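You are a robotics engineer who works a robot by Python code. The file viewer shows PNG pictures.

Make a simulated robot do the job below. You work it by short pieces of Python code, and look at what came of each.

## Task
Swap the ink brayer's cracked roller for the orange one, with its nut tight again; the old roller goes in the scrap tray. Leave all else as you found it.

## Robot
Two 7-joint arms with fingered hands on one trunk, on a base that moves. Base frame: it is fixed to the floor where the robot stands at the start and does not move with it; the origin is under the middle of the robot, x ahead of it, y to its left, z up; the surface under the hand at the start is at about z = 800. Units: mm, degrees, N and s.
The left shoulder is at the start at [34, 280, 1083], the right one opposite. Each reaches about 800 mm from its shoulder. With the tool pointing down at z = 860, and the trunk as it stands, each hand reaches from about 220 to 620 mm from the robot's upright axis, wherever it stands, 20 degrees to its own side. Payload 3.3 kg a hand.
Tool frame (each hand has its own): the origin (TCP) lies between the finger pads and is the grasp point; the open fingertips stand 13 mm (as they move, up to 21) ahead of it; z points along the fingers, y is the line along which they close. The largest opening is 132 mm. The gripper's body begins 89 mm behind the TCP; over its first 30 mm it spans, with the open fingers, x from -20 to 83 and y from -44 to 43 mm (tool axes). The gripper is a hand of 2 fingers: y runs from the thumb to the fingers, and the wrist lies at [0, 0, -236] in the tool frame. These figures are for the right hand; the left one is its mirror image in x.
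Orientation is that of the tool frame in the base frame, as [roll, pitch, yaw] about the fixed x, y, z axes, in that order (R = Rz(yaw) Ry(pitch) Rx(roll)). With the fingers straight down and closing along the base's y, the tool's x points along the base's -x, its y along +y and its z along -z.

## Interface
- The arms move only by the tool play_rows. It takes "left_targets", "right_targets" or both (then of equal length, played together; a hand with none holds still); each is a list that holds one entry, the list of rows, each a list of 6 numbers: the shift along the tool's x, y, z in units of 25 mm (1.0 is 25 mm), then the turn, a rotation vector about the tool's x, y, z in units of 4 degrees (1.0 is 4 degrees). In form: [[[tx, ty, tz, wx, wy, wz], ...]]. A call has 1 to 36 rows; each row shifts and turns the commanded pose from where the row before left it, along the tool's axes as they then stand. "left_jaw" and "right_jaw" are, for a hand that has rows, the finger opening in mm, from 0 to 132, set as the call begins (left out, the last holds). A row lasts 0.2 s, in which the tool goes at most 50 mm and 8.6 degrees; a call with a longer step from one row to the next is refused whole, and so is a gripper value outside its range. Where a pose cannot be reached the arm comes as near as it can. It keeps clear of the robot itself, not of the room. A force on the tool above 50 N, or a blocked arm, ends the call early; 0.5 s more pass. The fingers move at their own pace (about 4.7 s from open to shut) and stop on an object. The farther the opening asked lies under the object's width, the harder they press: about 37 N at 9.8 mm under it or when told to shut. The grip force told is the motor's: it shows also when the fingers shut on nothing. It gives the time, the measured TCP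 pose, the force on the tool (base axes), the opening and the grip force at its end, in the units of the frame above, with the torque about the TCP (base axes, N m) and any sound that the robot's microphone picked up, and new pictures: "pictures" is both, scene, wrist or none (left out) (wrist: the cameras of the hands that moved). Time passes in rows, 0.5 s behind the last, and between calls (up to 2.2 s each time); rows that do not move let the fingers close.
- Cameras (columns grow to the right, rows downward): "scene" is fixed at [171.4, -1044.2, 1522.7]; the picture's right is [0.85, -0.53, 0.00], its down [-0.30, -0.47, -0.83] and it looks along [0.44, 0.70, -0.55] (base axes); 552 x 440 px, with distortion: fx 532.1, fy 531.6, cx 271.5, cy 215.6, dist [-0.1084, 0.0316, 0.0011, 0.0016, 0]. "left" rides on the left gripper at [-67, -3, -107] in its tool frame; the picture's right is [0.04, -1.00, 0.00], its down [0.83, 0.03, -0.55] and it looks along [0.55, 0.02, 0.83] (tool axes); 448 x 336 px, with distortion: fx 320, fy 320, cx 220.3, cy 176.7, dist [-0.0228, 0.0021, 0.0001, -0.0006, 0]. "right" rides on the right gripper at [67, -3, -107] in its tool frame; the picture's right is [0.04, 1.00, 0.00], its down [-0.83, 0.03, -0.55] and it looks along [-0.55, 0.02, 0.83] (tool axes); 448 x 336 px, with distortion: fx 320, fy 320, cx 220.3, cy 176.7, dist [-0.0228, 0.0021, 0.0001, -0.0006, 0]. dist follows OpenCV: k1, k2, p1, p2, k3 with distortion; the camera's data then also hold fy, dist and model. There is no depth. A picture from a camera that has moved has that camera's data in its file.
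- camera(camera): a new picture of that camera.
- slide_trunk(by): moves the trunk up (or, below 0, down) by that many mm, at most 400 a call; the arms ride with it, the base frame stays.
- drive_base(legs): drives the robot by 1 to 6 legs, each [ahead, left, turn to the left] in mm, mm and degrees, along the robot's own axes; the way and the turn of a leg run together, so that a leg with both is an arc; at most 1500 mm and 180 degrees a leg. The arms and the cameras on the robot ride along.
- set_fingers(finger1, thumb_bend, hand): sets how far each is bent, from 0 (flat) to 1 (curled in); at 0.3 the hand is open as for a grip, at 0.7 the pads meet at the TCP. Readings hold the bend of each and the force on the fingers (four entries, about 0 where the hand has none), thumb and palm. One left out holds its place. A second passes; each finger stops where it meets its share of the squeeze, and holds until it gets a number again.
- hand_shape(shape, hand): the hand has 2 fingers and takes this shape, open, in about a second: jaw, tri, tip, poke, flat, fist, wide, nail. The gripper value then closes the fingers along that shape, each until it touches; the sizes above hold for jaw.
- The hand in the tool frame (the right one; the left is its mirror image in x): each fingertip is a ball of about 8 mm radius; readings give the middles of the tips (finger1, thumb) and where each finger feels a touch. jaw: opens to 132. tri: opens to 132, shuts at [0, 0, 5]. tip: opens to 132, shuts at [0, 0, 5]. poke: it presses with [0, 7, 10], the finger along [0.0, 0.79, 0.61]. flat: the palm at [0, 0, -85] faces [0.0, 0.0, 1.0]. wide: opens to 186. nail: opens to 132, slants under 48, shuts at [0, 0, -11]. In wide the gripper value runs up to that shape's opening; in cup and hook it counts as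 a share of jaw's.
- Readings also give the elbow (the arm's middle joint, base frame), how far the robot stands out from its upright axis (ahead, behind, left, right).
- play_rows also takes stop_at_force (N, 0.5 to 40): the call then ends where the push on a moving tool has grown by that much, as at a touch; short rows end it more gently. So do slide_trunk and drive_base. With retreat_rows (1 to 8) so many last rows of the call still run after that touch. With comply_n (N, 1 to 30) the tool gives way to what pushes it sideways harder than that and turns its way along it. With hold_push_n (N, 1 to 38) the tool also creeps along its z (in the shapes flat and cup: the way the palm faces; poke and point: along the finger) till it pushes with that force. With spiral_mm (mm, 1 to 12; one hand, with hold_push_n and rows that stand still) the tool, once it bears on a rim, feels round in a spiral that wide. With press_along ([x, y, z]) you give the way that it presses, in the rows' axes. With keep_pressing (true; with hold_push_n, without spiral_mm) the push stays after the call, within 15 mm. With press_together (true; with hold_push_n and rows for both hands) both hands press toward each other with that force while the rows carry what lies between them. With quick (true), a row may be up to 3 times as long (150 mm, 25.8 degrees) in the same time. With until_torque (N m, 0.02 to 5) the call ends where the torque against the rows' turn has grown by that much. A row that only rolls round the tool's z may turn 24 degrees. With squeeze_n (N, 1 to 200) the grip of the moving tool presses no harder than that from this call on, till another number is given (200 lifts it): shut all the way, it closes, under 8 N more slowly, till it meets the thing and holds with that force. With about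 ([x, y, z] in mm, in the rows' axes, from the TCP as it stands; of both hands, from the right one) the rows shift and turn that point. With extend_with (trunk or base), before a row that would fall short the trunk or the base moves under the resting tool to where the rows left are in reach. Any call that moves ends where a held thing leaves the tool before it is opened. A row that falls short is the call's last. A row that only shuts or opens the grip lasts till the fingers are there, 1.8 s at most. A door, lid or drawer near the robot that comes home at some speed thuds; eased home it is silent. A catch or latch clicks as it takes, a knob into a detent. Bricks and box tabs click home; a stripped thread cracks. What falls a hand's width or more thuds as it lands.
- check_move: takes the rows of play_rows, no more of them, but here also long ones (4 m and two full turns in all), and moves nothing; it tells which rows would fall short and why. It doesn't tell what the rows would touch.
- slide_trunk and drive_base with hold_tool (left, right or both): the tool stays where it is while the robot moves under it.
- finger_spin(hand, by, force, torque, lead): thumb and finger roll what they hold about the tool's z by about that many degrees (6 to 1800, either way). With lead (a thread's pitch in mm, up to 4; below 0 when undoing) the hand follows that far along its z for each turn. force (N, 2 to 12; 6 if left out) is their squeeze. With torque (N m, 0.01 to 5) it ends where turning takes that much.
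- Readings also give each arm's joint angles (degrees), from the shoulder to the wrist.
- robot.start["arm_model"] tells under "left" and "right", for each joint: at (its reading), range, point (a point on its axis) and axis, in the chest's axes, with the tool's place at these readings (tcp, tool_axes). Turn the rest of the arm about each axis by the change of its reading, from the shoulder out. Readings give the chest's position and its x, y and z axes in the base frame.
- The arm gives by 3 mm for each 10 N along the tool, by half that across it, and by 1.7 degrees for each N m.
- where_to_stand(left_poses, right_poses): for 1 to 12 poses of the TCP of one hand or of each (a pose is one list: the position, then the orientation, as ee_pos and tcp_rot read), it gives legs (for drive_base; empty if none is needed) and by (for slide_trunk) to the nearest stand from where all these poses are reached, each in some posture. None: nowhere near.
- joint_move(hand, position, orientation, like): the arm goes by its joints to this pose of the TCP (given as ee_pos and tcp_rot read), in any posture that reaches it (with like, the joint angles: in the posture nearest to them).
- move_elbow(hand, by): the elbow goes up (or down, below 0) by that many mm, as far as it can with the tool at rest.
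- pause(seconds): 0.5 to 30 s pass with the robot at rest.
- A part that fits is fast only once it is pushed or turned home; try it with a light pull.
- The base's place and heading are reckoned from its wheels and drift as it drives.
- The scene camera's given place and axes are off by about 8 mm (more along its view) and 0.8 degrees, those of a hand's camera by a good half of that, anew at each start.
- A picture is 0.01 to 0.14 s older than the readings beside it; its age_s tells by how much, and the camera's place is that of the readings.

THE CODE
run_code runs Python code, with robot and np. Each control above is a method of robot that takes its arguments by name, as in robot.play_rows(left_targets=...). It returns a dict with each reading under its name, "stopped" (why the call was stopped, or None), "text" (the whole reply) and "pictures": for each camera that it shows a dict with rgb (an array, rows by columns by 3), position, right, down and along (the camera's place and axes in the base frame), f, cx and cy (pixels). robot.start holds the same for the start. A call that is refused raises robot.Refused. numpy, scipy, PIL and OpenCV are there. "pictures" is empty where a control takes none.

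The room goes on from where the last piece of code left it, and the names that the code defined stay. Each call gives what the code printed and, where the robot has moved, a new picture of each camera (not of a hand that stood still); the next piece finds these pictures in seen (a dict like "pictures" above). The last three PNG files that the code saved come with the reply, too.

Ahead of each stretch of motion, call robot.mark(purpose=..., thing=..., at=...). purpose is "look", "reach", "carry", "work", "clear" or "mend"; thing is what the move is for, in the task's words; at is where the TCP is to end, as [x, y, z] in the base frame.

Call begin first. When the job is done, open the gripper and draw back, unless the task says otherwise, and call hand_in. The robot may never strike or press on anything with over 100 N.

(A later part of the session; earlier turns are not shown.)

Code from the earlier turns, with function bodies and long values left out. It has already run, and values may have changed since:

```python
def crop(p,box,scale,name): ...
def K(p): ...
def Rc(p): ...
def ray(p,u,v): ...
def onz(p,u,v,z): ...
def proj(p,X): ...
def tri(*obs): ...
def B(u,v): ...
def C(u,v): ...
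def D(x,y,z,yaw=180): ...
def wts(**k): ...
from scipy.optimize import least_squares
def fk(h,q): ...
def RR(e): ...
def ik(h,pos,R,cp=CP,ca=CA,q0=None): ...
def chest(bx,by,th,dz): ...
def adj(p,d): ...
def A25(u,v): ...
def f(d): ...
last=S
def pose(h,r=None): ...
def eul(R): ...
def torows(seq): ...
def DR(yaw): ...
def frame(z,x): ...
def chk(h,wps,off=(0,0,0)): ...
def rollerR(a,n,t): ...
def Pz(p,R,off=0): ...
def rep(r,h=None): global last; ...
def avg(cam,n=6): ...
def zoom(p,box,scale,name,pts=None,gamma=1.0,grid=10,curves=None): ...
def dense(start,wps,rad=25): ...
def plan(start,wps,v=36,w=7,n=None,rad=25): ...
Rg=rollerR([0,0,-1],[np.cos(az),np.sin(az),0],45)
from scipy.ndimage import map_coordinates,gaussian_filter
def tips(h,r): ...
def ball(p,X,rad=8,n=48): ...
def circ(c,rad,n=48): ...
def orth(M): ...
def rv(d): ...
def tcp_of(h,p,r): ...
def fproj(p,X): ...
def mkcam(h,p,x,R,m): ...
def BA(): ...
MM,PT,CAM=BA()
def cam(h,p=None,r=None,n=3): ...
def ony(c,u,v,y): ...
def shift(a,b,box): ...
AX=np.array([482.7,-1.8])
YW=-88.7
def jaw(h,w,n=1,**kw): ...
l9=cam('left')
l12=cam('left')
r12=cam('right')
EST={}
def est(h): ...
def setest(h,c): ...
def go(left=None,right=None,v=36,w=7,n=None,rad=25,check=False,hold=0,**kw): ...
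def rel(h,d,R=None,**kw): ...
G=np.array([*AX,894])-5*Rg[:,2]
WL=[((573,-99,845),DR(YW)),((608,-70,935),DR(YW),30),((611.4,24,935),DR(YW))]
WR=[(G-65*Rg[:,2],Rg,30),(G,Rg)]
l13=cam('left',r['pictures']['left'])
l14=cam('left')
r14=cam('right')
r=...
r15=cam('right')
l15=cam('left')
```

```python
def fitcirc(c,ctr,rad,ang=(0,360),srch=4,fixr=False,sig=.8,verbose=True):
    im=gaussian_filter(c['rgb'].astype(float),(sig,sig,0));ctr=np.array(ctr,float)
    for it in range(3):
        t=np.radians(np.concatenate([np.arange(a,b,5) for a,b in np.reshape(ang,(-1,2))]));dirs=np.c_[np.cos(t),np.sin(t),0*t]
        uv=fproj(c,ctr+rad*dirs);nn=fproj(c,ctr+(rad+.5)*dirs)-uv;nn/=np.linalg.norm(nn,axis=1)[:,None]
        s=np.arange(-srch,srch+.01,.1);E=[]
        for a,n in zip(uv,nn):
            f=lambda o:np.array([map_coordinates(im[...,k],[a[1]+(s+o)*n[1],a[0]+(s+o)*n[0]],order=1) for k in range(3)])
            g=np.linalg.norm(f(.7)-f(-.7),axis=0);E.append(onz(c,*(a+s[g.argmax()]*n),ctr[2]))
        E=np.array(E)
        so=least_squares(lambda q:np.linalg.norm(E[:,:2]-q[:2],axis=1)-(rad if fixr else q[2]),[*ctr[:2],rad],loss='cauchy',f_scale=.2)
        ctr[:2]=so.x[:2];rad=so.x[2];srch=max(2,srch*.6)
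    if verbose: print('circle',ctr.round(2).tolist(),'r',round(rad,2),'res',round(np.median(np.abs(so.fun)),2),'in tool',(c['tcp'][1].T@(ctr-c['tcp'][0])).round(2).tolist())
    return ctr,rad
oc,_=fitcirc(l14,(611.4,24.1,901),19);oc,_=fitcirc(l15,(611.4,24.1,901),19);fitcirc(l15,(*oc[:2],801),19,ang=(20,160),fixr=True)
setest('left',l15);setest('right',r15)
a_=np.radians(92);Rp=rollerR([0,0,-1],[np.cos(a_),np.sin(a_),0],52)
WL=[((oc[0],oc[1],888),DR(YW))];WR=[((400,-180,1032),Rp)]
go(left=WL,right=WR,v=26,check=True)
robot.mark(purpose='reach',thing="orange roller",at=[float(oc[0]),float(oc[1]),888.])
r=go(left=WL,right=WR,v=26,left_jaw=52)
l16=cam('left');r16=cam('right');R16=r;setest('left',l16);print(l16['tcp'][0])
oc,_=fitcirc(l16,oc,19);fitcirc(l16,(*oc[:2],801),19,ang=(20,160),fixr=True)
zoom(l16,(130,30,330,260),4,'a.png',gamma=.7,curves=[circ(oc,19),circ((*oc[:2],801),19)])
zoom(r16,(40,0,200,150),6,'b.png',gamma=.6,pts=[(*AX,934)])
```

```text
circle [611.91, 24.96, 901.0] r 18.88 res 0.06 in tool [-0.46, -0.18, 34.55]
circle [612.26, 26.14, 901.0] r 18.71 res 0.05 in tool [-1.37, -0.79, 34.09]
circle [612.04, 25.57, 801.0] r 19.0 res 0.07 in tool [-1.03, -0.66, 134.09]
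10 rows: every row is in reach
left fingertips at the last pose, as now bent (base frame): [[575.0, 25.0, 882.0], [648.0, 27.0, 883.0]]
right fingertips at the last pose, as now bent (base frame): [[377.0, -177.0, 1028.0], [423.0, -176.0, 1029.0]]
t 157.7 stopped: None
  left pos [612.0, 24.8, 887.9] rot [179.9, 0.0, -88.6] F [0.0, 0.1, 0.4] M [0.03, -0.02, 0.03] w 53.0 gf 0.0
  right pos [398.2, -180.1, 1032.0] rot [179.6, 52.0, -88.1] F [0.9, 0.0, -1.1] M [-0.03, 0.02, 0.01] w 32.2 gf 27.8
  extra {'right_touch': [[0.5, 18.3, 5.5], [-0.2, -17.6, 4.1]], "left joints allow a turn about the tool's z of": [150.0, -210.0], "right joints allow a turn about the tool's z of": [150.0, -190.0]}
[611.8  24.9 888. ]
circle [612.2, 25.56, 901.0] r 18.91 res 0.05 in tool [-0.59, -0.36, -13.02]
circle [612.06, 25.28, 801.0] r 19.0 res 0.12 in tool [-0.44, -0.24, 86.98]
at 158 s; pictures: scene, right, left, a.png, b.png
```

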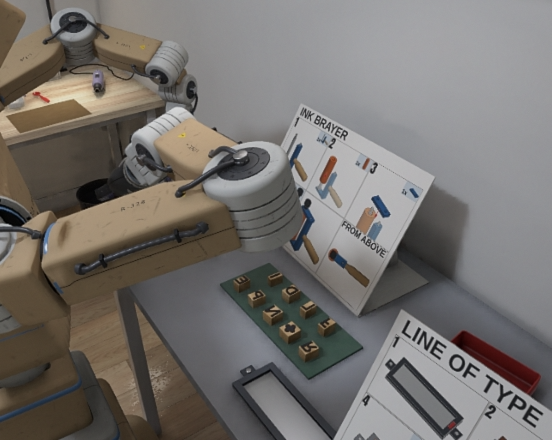

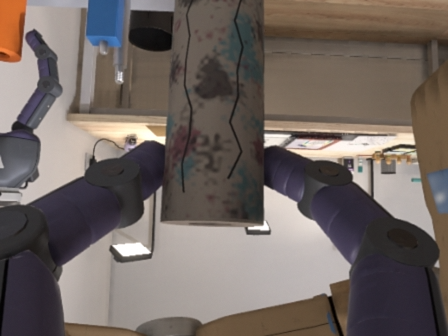

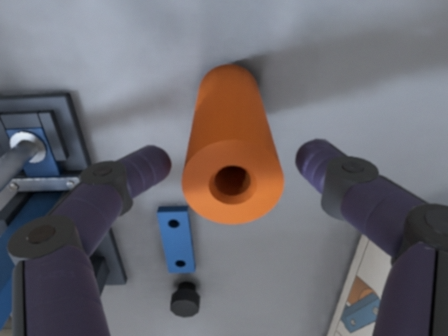

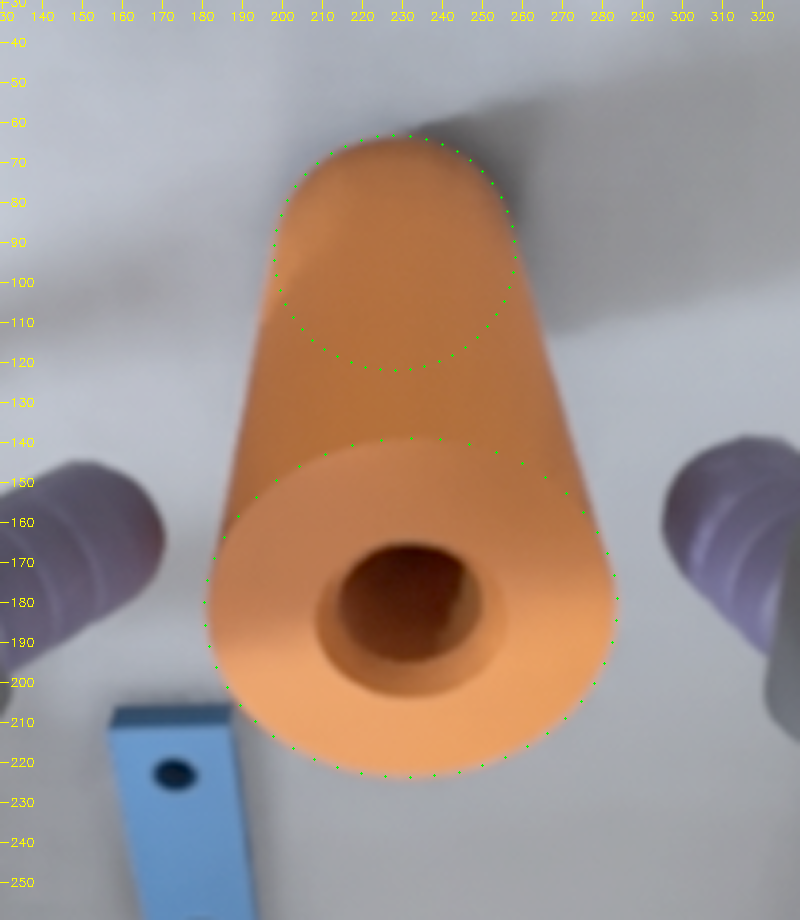

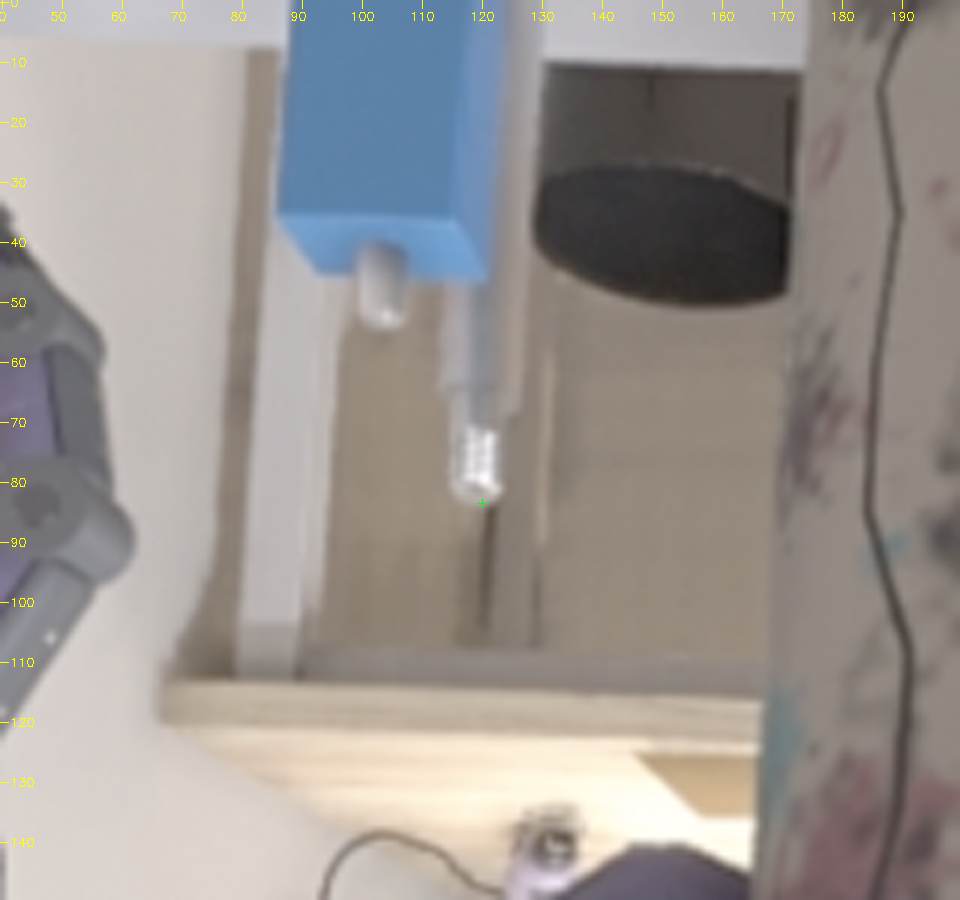

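```python
r=jaw('left',0,n=4,squeeze_n=22)
l17=cam('left');setest('left',l17)
t_,_=fitcirc(l17,oc,19,ang=(30,150,210,330));fitcirc(l17,(*oc[:2],801),19,ang=(20,160),fixr=True)
if r['left_grip_force']>12 and 31<r['left_grip_width']<40:
    WL=[((610,25,960),DR(YW),30),((575,17,1046),DR(YW),45),((482.6,-2.1,1046),DR(YW),14),((482.6,-2.1,1028),DR(YW))]
    go(left=WL,v=26,check=True)
    robot.mark(purpose='carry',thing="orange roller",at=[482.7,-1.8,904])
    r=go(left=WL,v=26)
    l18=cam('left');r18=cam('right');R18=r;setest('left',l18);x,R=l18['tcp'];print(x)
    top,_=fitcirc(l18,x+R@[0,0,-13],19,ang=(30,150,210,330));bot,_=fitcirc(l18,x+R@[0,0,87],19,ang=(20,160),fixr=True)
    zoom(l18,(130,0,330,240),4.5,'a.png',gamma=.7,curves=[circ(top,19),circ(bot,19),circ((*AX,817),10)])
    zoom(r18,(40,0,200,150),6,'b.png',gamma=.6,pts=[(*AX,934)],curves=[circ(bot,19)])
```

```text
t 160.5 stopped: None
  left pos [611.6, 26.3, 887.7] rot [179.9, 0.0, -88.6] F [0.9, 0.0, 0.0] M [0.01, 0.02, 0.03] w 34.2 gf 22.0
  extra {'left_mean force': [0.01, -0.04, 0.02], 'left_touch': [[1.2, 19.6, 4.1], [-1.3, -18.2, 3.9]], 'right_mean force': [0.05, -0.09, -1.12], 'right_touch': [[0.3, 18.6, 5.3], [0.3, -18.1, 3.8]], "left joints allow a turn about the tool's z of": [150.0, -210.0]}
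circle [611.98, 26.46, 901.0] r 18.9 res 0.06 in tool [-0.36, -0.2, -13.5]
circle [611.67, 26.51, 801.0] r 19.0 res 0.05 in tool [-0.57, -0.01, 86.5]
12 rows: every row is in reach
left fingertips at the last pose, as now bent (base frame): [[459.0, -3.0, 1024.0], [507.0, -2.0, 1024.0]]
t 163.3 stopped: None
  left pos [483.6, -1.9, 1028.7] rot [-179.9, 0.0, -89.0] F [-0.2, 0.4, -1.6] M [0.0, 0.01, -0.01] w 34.2 gf 22.2
  extra {'left_touch': [[1.5, 20.0, 4.6], [-0.7, -17.5, 3.7]], 'right_touch': [[-0.4, 19.1, 4.9], [0.1, -17.6, 4.1]], "left joints allow a turn about the tool's z of": [170.0, -180.0]}
[ 483.8   -1.7 1028.7]
circle [484.0, -1.6, 1041.72] r 19.09 res 0.04 in tool [-0.03, -0.21, -13.0]
circle [483.89, -1.51, 941.72] r 19.0 res 0.06 in tool [-0.31, 0.13, 87.0]
at 163 s; pictures: scene, left, a.png, b.png
```

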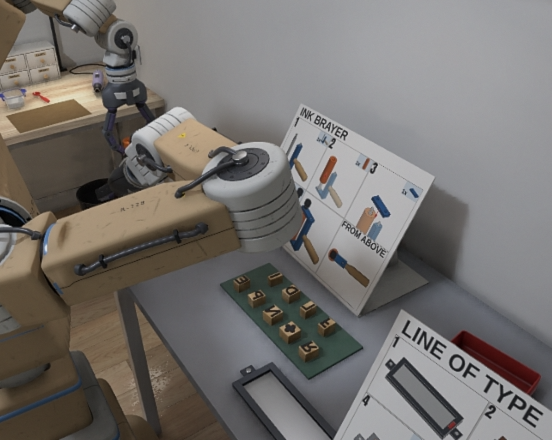

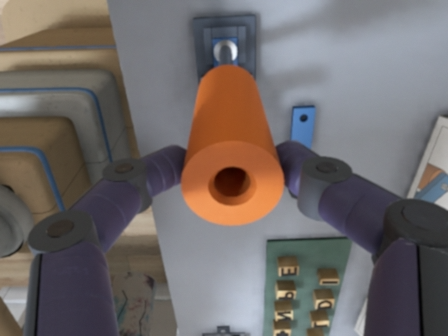

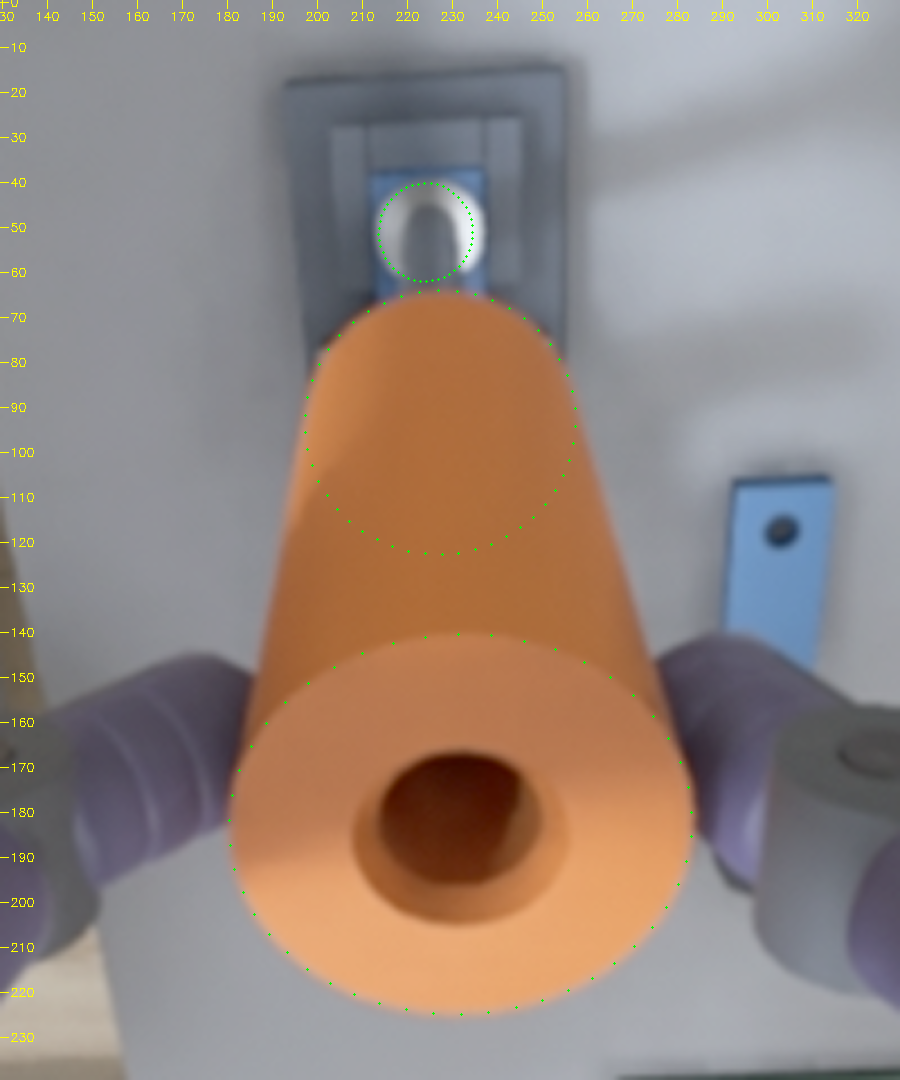

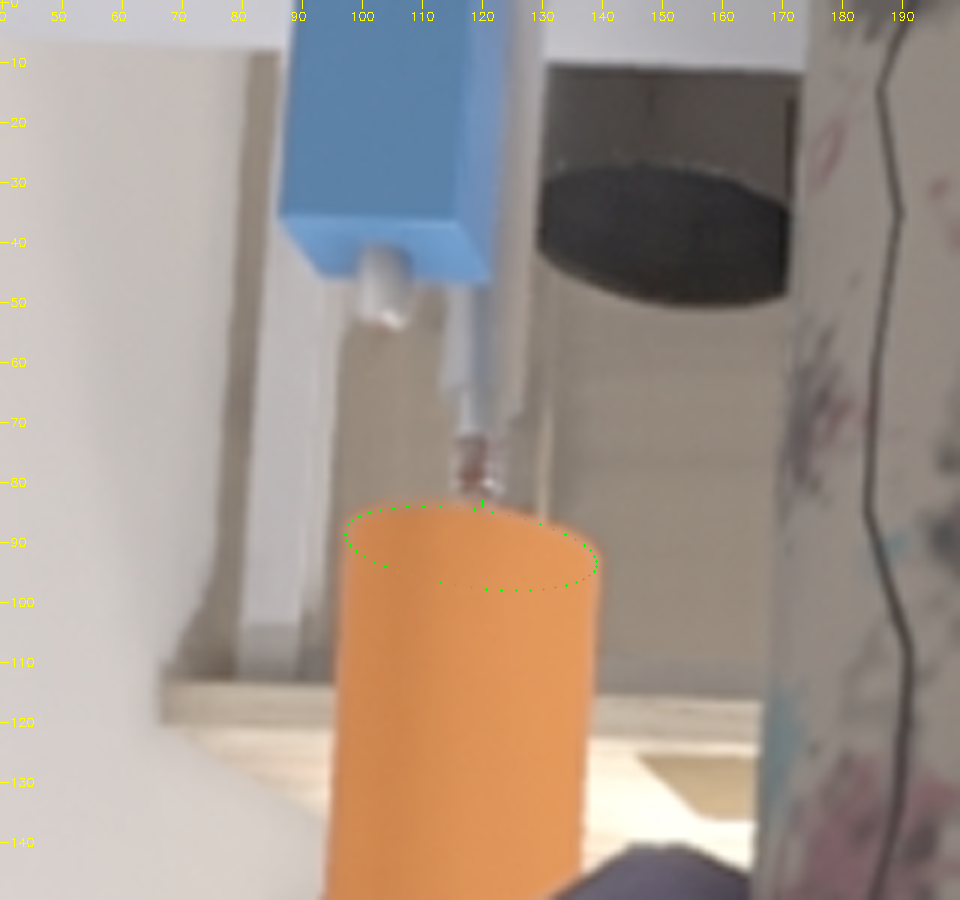

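```python
def steps(h,ds,**kw):
    p,R=est(h);rows=[[float(x) for x in R.T@np.array(d,float)/25]+[0.,0.,0.] for d in ds]
    return rep(robot.play_rows(**{h+'_targets':[rows]},**kw),h)
r=steps('left',[(-0.6,-0.1,-4)]+[(0,0,-5)]*23+[(0,0,-1.3)]*8,stop_at_force=5)
l19=cam('left');r19=cam('right');R19=r;setest('left',l19);x,R=l19['tcp'];print(x)
zoom(l19,(130,0,330,240),4.5,'a.png',gamma=.7,pts=[(*AX,934)])
zoom(r19,(40,0,200,150),6,'b.png',gamma=.6,pts=[(*AX,934)],curves=[circ((*AX,917),19)])
```

```text
t 170.1 stopped: stopped in row 32 (left hand): the force on the tool changed by as much as was asked; the commanded pose now lies on the row's line, as far along as the tool got
  left pos [481.2, -2.7, 903.0] rot [-179.9, -0.1, -89.0] F [1.0, 0.6, -0.7] M [0.0, 0.0, -0.02] w 34.2 gf 22.2
  extra {'left_touch': [[1.3, 19.0, 3.5], [-0.4, -18.0, 3.9]], 'right_touch': [[-0.2, 19.8, 4.3], [0.3, -17.6, 4.2]], "left joints allow a turn about the tool's z of": [170.0, -170.0], 'stopped in row 32 (left hand)': "the force on the tool changed by as much as was asked; the commanded pose now lies on the row's line, as far along as the tool got"}
[482.2  -2.4 903.5]
at 170 s; pictures: scene, left, a.png, b.png
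```

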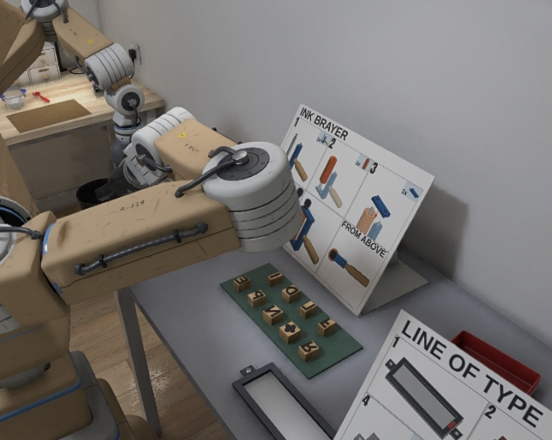

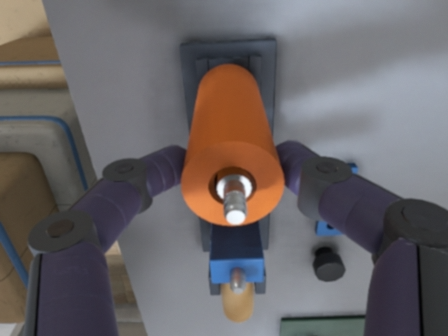

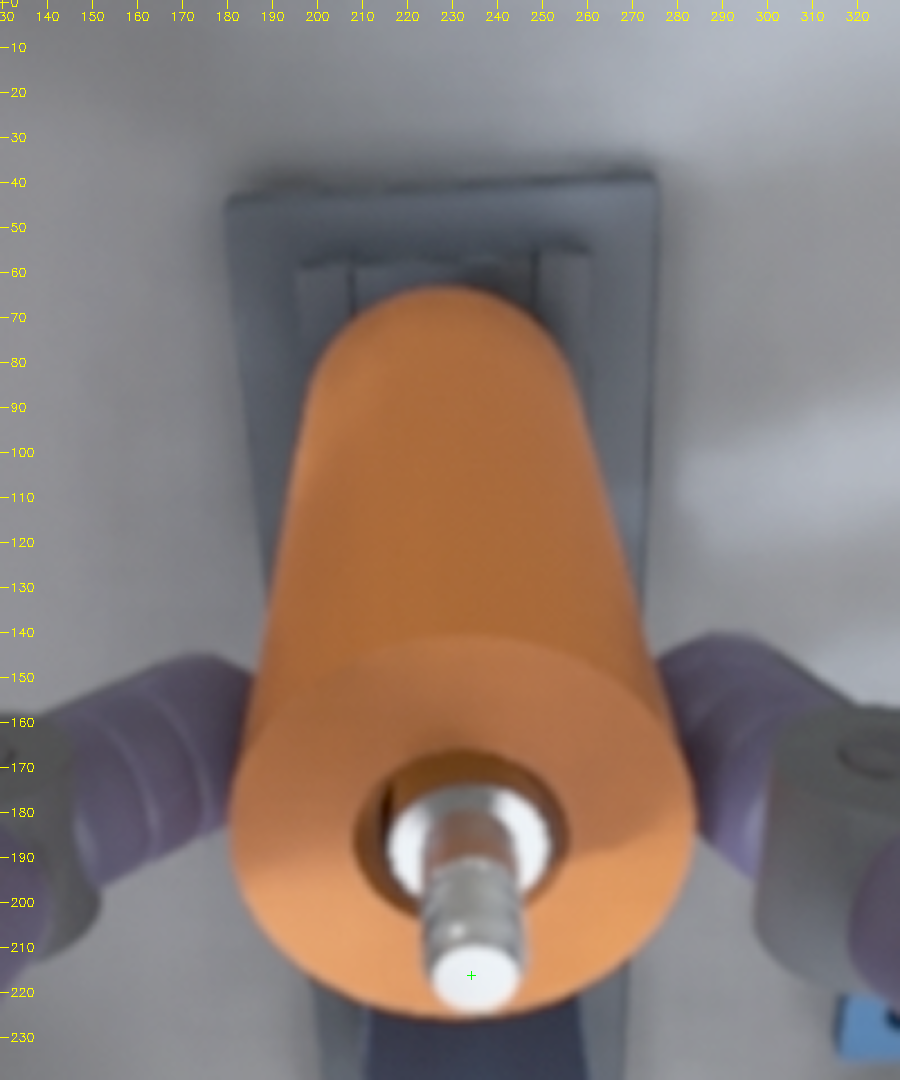

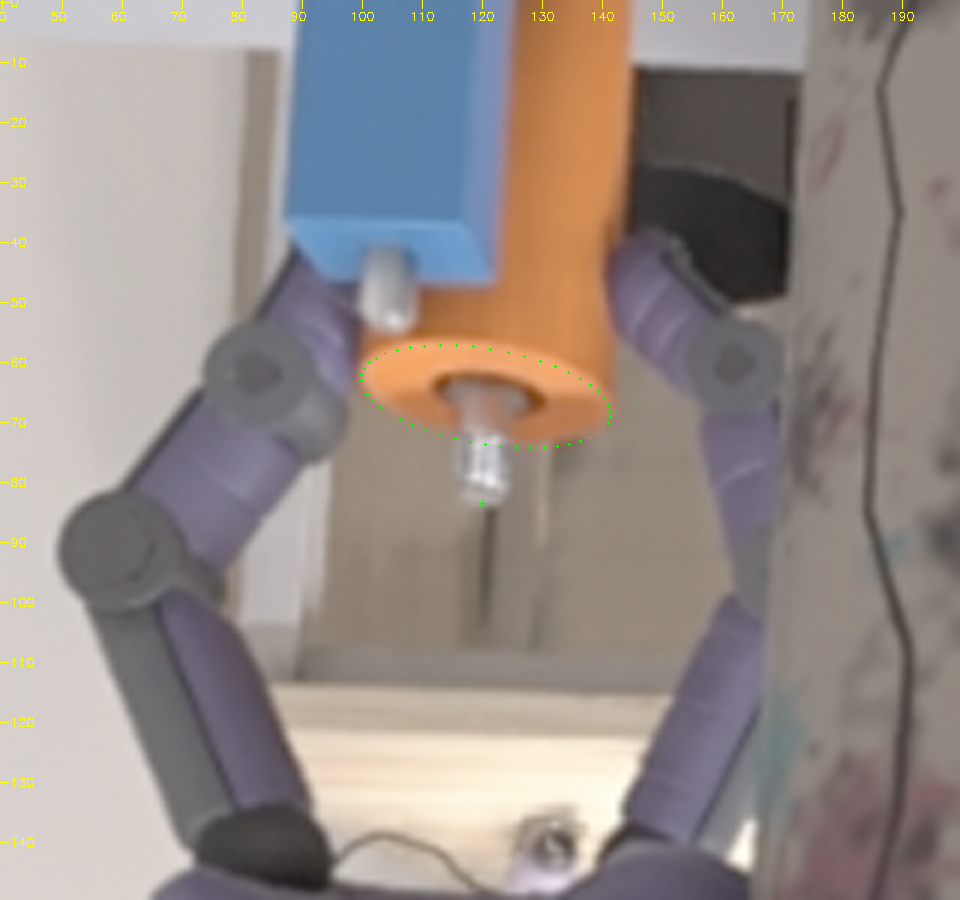

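```python
h1=onz(l13,227.3,106.5,808);h2=onz(l13,230.5,201.8,808);PC=(h1+h2)/2
print(h1,h2,np.linalg.norm(h1-h2),np.degrees(np.arctan2(*(h2-h1)[1::-1])))
robot.mark(purpose='clear',thing="orange roller",at=[482.5,-2,962])
r=jaw('left',52);setest('left',l19)
robot.mark(purpose='reach',thing="ink brayer's side plate",at=[float(PC[0]),float(PC[1]),814.])
r=go(left=[((482.5,-2,972),DR(YW),22),((570,-80,968),DR(YW),25),((PC[0],PC[1],890),DR(YW)),((PC[0],PC[1],821),DR(YW))],v=28,left_jaw=48)
l20=cam('left');R20=r;setest('left',l20);print(l20['tcp'][0])
h1,_=fitcirc(l20,h1,4.65,srch=5);h2,_=fitcirc(l20,h2,4.6,srch=5)
zoom(l20,(130,50,330,260),5,'a.png',gamma=.7,curves=[circ(h1,4.65,24),circ(h2,4.6,24)])
```

```text
[569.1 -75.3 808. ] [ 570.3 -121.1  808. ] 45.82708892261599 -88.52301413385837
t 171.1 stopped: None
  left pos [480.9, -2.7, 902.6] rot [-179.9, -0.1, -89.0] F [0.1, -0.1, -0.6] M [0.0, 0.0, -0.02] w 53.0 gf 0.1
  extra {'left_mean force': [0.0, 0.31, 0.53], 'right_mean force': [-0.12, -0.11, -1.32], 'right_touch': [[0.2, 19.0, 4.6], [0.0, -18.0, 3.7]], "left joints allow a turn about the tool's z of": [170.0, -170.0]}
t 174.7 stopped: None
  left pos [568.7, -97.2, 819.6] rot [179.9, 0.4, -88.5] F [-0.6, -0.9, 0.3] M [0.0, 0.0, 0.0] w 47.6 gf 0.0
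  extra {'right_touch': [[-0.8, 19.1, 5.4], [0.2, -18.0, 3.8]], "left joints allow a turn about the tool's z of": [170.0, -190.0]}
[569.  -97.5 819.5]
circle [568.92, -75.45, 808.0] r 4.53 res 0.04 in tool [-21.95, -0.5, 11.67]
circle [570.17, -121.03, 808.0] r 4.46 res 0.06 in tool [23.64, -0.54, 11.41]
at 175 s; pictures: scene, left, a.png
```

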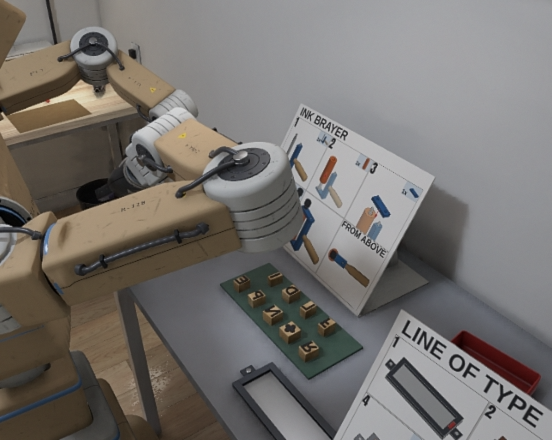

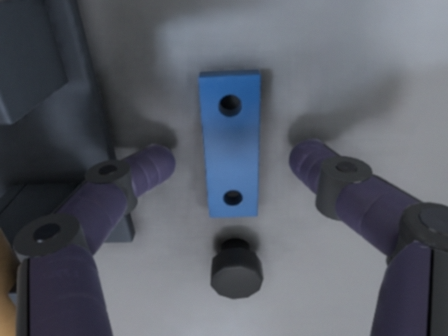

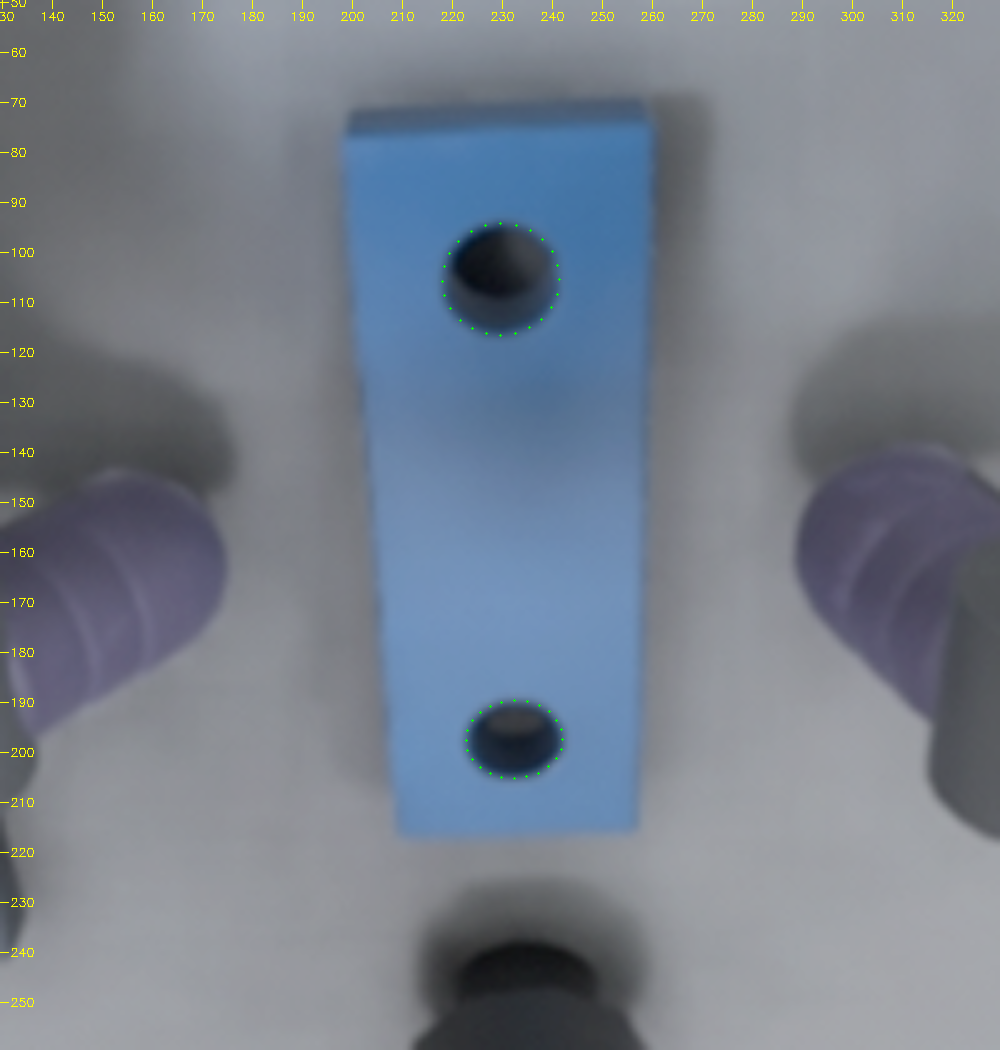

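```python
r=steps('left',[(0.6,-0.8,-2)]+[(0,0,-1)]*7,stop_at_force=2,left_jaw=36)
r=jaw('left',0,n=4,squeeze_n=10,hold_push_n=2)
l21=cam('left');setest('left',l21);print(l21['tcp'][0],r['left_fingertips'])
zoom(l21,(130,50,330,260),5,'a.png',gamma=.7)
if r['left_grip_force']>4 and 17<r['left_grip_width']<26:
    robot.mark(purpose='carry',thing="ink brayer's side plate",at=[483.5,-25,932])
    r=steps('left',[(0,0,3),(0,0,6),(0,0,8),(0,0,8)])
    l22=cam('left');R22=r;setest('left',l22);print(l22['tcp'][0])
    zoom(l22,(130,50,330,260),5,'b.png',gamma=.7)
```

```text
t 176.5 stopped: stopped in row 6 (left hand): the force on the tool changed by as much as was asked; the commanded pose now lies on the row's line, as far along as the tool got
  left pos [570.3, -99.3, 814.8] rot [179.9, 0.4, -88.5] F [0.5, 0.4, 0.7] M [0.02, -0.01, 0.02] w 36.2 gf 0.0
  extra {'left_touch': [[3.8, 25.1, 15.1], [4.6, -29.5, 14.4]], 'right_touch': [[-0.6, 19.2, 4.4], [0.3, -18.2, 4.1]], "left joints allow a turn about the tool's z of": [170.0, -200.0], 'stopped in row 6 (left hand)': "the force on the tool changed by as much as was asked; the commanded pose now lies on the row's line, as far along as the tool got"}
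t 178.4 stopped: None
  left pos [570.6, -98.8, 814.7] rot [179.9, 0.4, -88.5] F [0.2, 0.5, 1.9] M [-0.02, 0.02, 0.03] w 22.2 gf 10.2
  extra {'left_mean force': [-0.19, 0.13, 1.62], 'left_touch': [[0.1, 12.6, 6.1], [-0.3, -12.2, 5.8]], 'right_mean force': [-0.01, -0.21, -1.25], 'right_touch': [[-0.6, 18.8, 4.8], [0.0, -17.7, 4.0]], "left joints allow a turn about the tool's z of": [170.0, -200.0]}
[571.7 -97.9 814.1] [[0.4, 18.6, 3.7], [0.5, -17.5, 4.5]]
t 179.5 stopped: None
  left pos [570.9, -98.8, 838.1] rot [180.0, 0.3, -88.5] F [-0.5, 0.4, 0.4] M [0.0, -0.01, -0.01] w 16.5 gf 10.4
  extra {'left_touch': [[-0.6, 10.2, 12.0], [0.9, -13.7, 13.1]], 'right_touch': [[0.0, 19.3, 5.7], [-0.1, -18.0, 4.5]], "left joints allow a turn about the tool's z of": [170.0, -190.0]}
[571.5 -98.2 838.4]
at 180 s; pictures: scene, left, a.png, b.png
```

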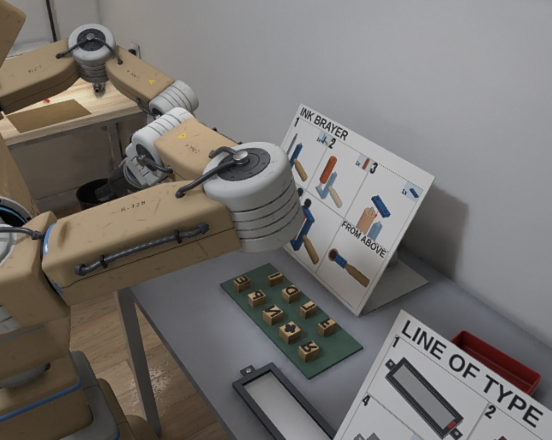

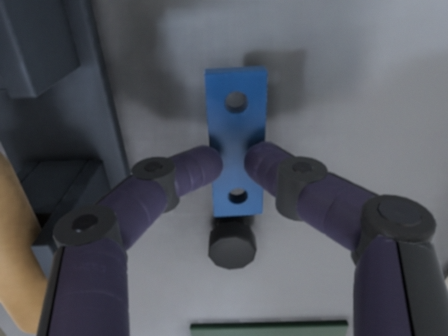

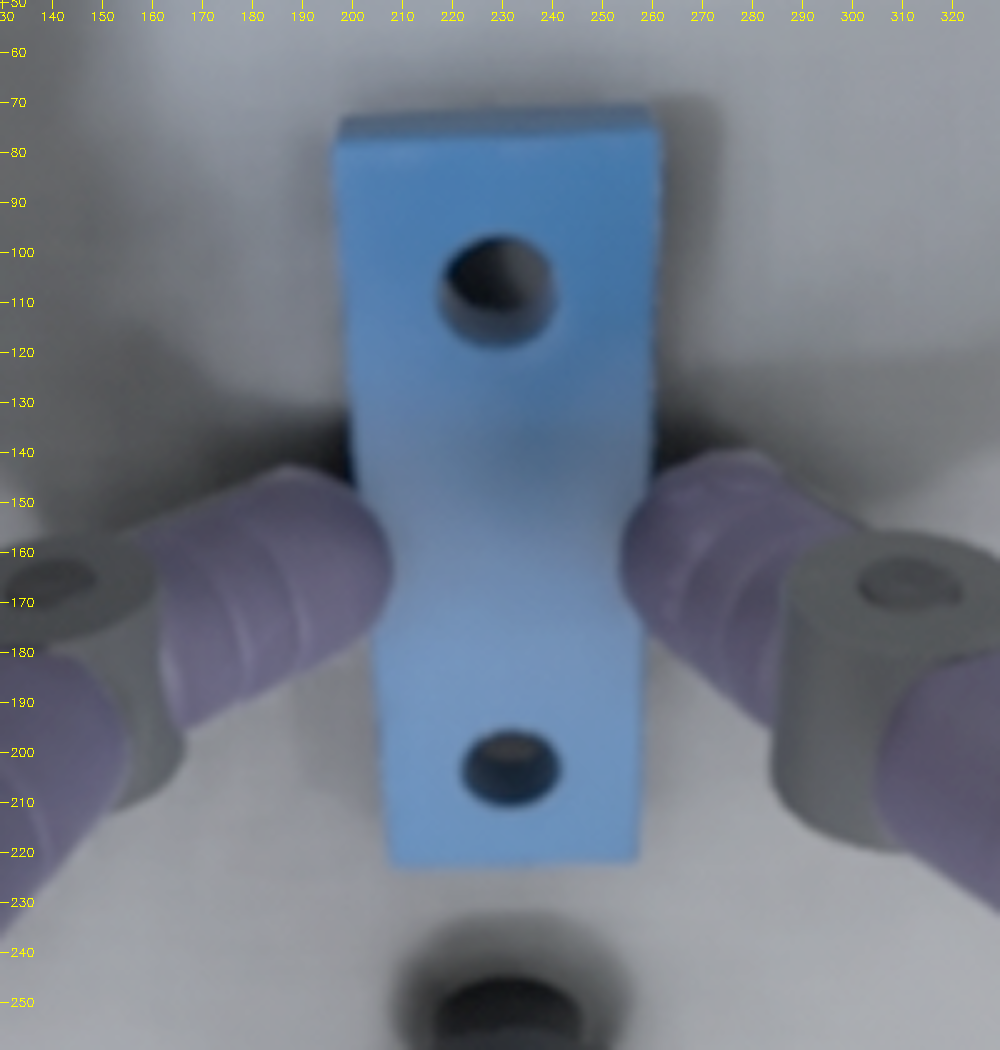

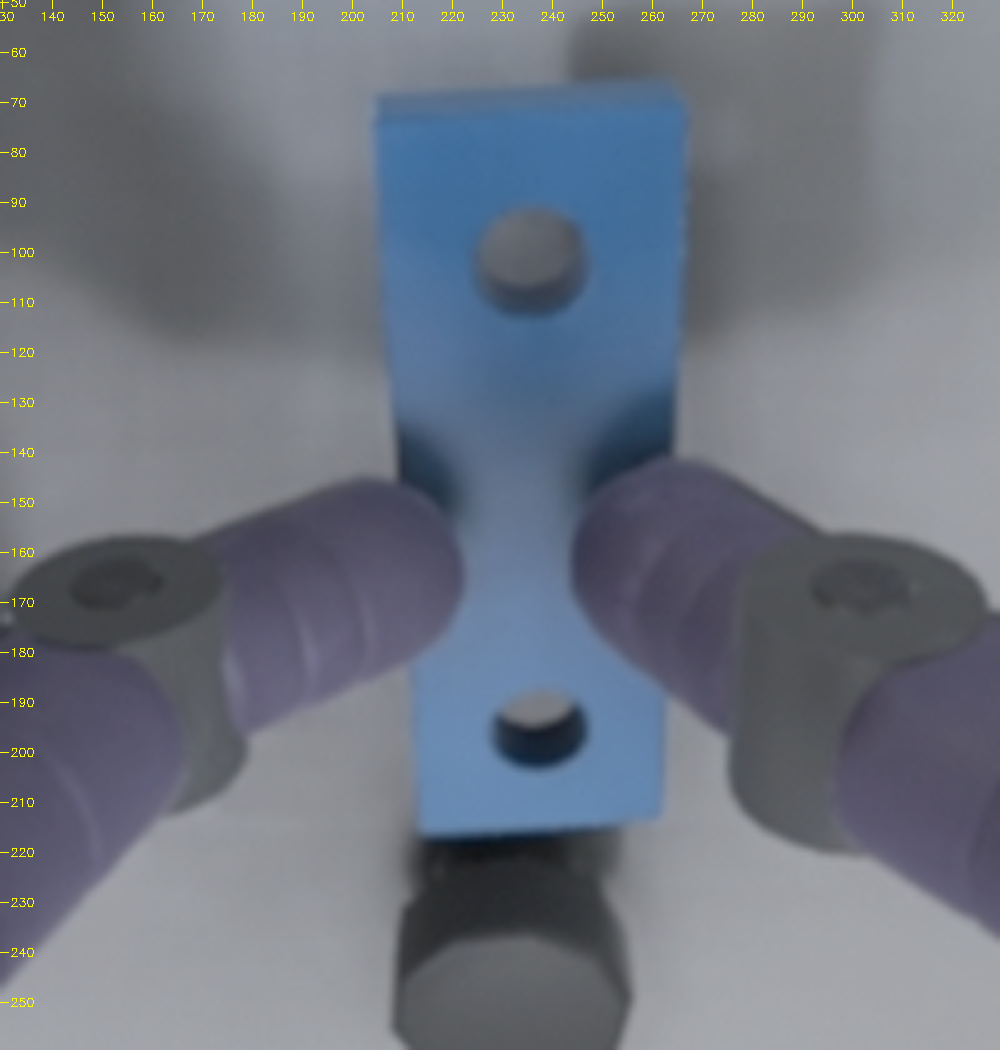

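```python
robot.mark(purpose='mend',thing="ink brayer's side plate",at=[571,-98,820])
r=steps('left',[(0,0,-4)]*3+[(0,0,-1.3)]*8,stop_at_force=2)
r=jaw('left',40,pictures='wrist')
l23=cam('left');setest('left',l23);print(l23['tcp'][0])
zoom(l23,(130,50,330,260),5,'a.png',gamma=.7)
```

```text
t 182.2 stopped: stopped in row 11 (left hand): the force on the tool changed by as much as was asked; the commanded pose now lies on the row's line, as far along as the tool got
  left pos [569.8, -98.4, 819.7] rot [179.9, 0.5, -88.5] F [0.0, -0.4, 1.4] M [0.0, -0.03, -0.02] w 16.2 gf 10.2
  extra {'left_touch': [[-0.9, 9.6, 11.7], [1.0, -13.5, 13.1]], 'right_touch': [[0.2, 18.5, 5.6], [0.3, -17.7, 3.9]], "left joints allow a turn about the tool's z of": [170.0, -200.0], 'stopped in row 11 (left hand)': "the force on the tool changed by as much as was asked; the commanded pose now lies on the row's line, as far along as the tool got"}
t 183.1 stopped: None
  left pos [569.6, -98.4, 819.3] rot [179.9, 0.5, -88.5] F [0.0, -0.1, 0.7] M [0.0, -0.01, 0.0] w 39.5 gf 0.0
  extra {'left_mean force': [0.41, 0.26, 0.32], 'right_mean force': [-0.14, -0.08, -0.9], 'right_touch': [[-0.1, 19.4, 5.4], [0.1, -18.4, 4.0]], "left joints allow a turn about the tool's z of": [170.0, -200.0]}
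[570.6 -98.5 819.4]
at 183 s; pictures: scene, left, a.png
```

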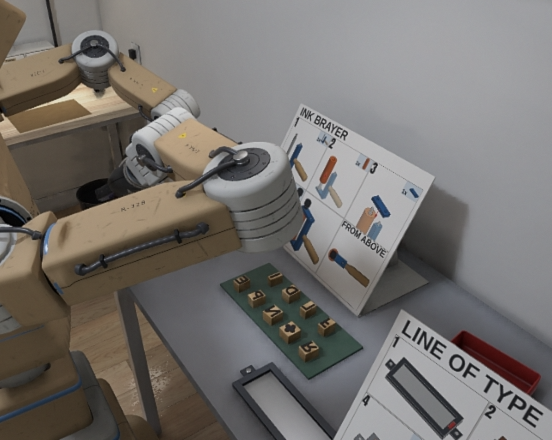

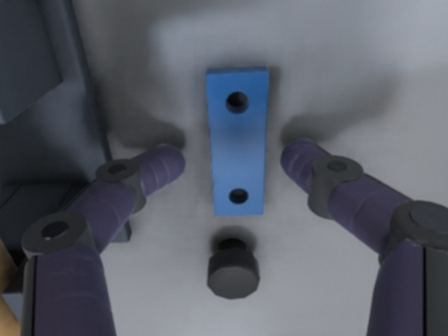

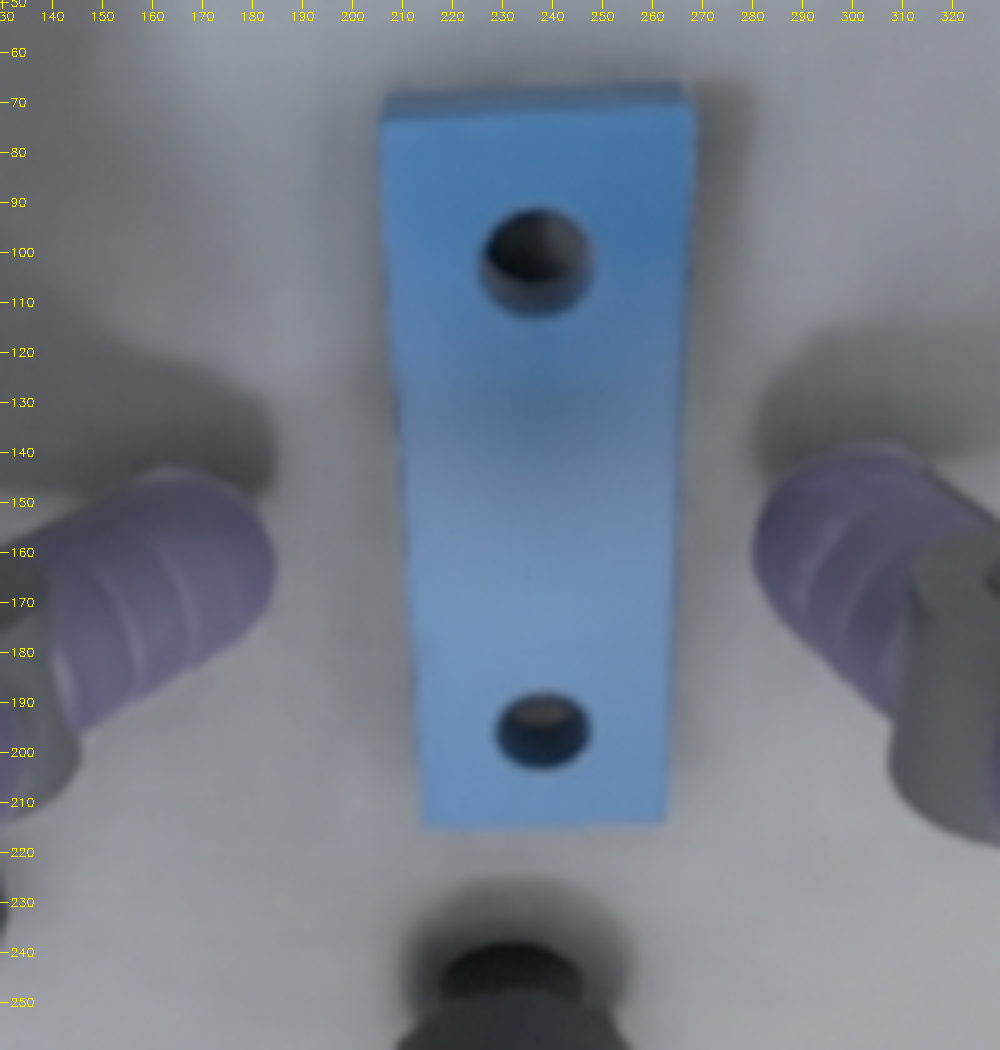

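```python
h1,_=fitcirc(l23,onz(l23,236.8,102,808),4.6,srch=3);h2,_=fitcirc(l23,onz(l23,238.2,195.6,808),4.6,srch=3);PC=(h1+h2)/2;print(PC)
robot.mark(purpose='mend',thing="ink brayer's side plate",at=[float(PC[0]),float(PC[1]),805.])
r=go(left=[((575,-98,833),DR(YW),8),((609,-98,835),DR(YW))],v=20)
r=rep(robot.hand_shape(shape='nail',hand='left'),'left');print(r['left_fingertips'])
c=cam('left',n=1);setest('left',c)
r=go(left=[((PC[0]+3,PC[1],828),DR(YW),4),((PC[0],PC[1],820),DR(YW))],n=18,left_jaw=34)
l24=cam('left');setest('left',l24);print(l24['tcp'][0],r['left_fingertips'])
h1,_=fitcirc(l24,h1,4.6,srch=5);h2,_=fitcirc(l24,h2,4.6,srch=5)
zoom(l24,(130,50,330,260),5,'a.png',gamma=.7,pts=tips('left',r))
```

```text
circle [573.39, -75.17, 808.0] r 4.48 res 0.08 in tool [-23.17, -3.38, 11.55]
circle [574.43, -120.99, 808.0] r 4.48 res 0.05 in tool [22.66, -3.24, 11.26]
[573.9 -98.1 808. ]
t 185.1 stopped: None
  left pos [608.7, -98.1, 833.9] rot [-179.9, -0.4, -88.5] F [-0.8, 0.4, 1.1] M [-0.01, 0.02, -0.01] w 39.9 gf 0.1
  extra {'right_touch': [[0.5, 19.3, 4.6], [0.3, -18.1, 4.1]], "left joints allow a turn about the tool's z of": [160.0, -210.0]}
t 186.0 stopped: None
  left pos [608.9, -98.1, 834.0] rot [180.0, -0.4, -88.6] F [-0.1, -0.5, 0.5] M [0.0, -0.01, 0.03] w 123.4 gf 0.1
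  extra {'right_touch': [[0.1, 18.6, 5.5], [0.4, -18.2, 3.7]]}
[[0.4, 72.4, 5.4], [-0.7, -73.6, 4.9]]
t 190.2 stopped: None
  left pos [573.7, -97.6, 820.7] rot [-180.0, 0.5, -88.8] F [0.5, 0.2, -1.0] M [-0.03, 0.01, -0.01] w 35.8 gf 0.0
  extra {'right_touch': [[-0.3, 19.6, 5.3], [-0.9, -18.1, 4.6]], "left joints allow a turn about the tool's z of": [170.0, -200.0]}
[573.4 -97.1 820.1] [[-0.3, 24.2, -10.5], [0.5, -25.8, -11.2]]
circle [573.75, -74.06, 808.0] r 4.52 res 0.08 in tool [-22.97, -0.81, 12.26]
circle [574.81, -119.82, 808.0] r 4.5 res 0.05 in tool [22.8, -0.89, 11.92]
at 190 s; pictures: scene, left, a.png
```

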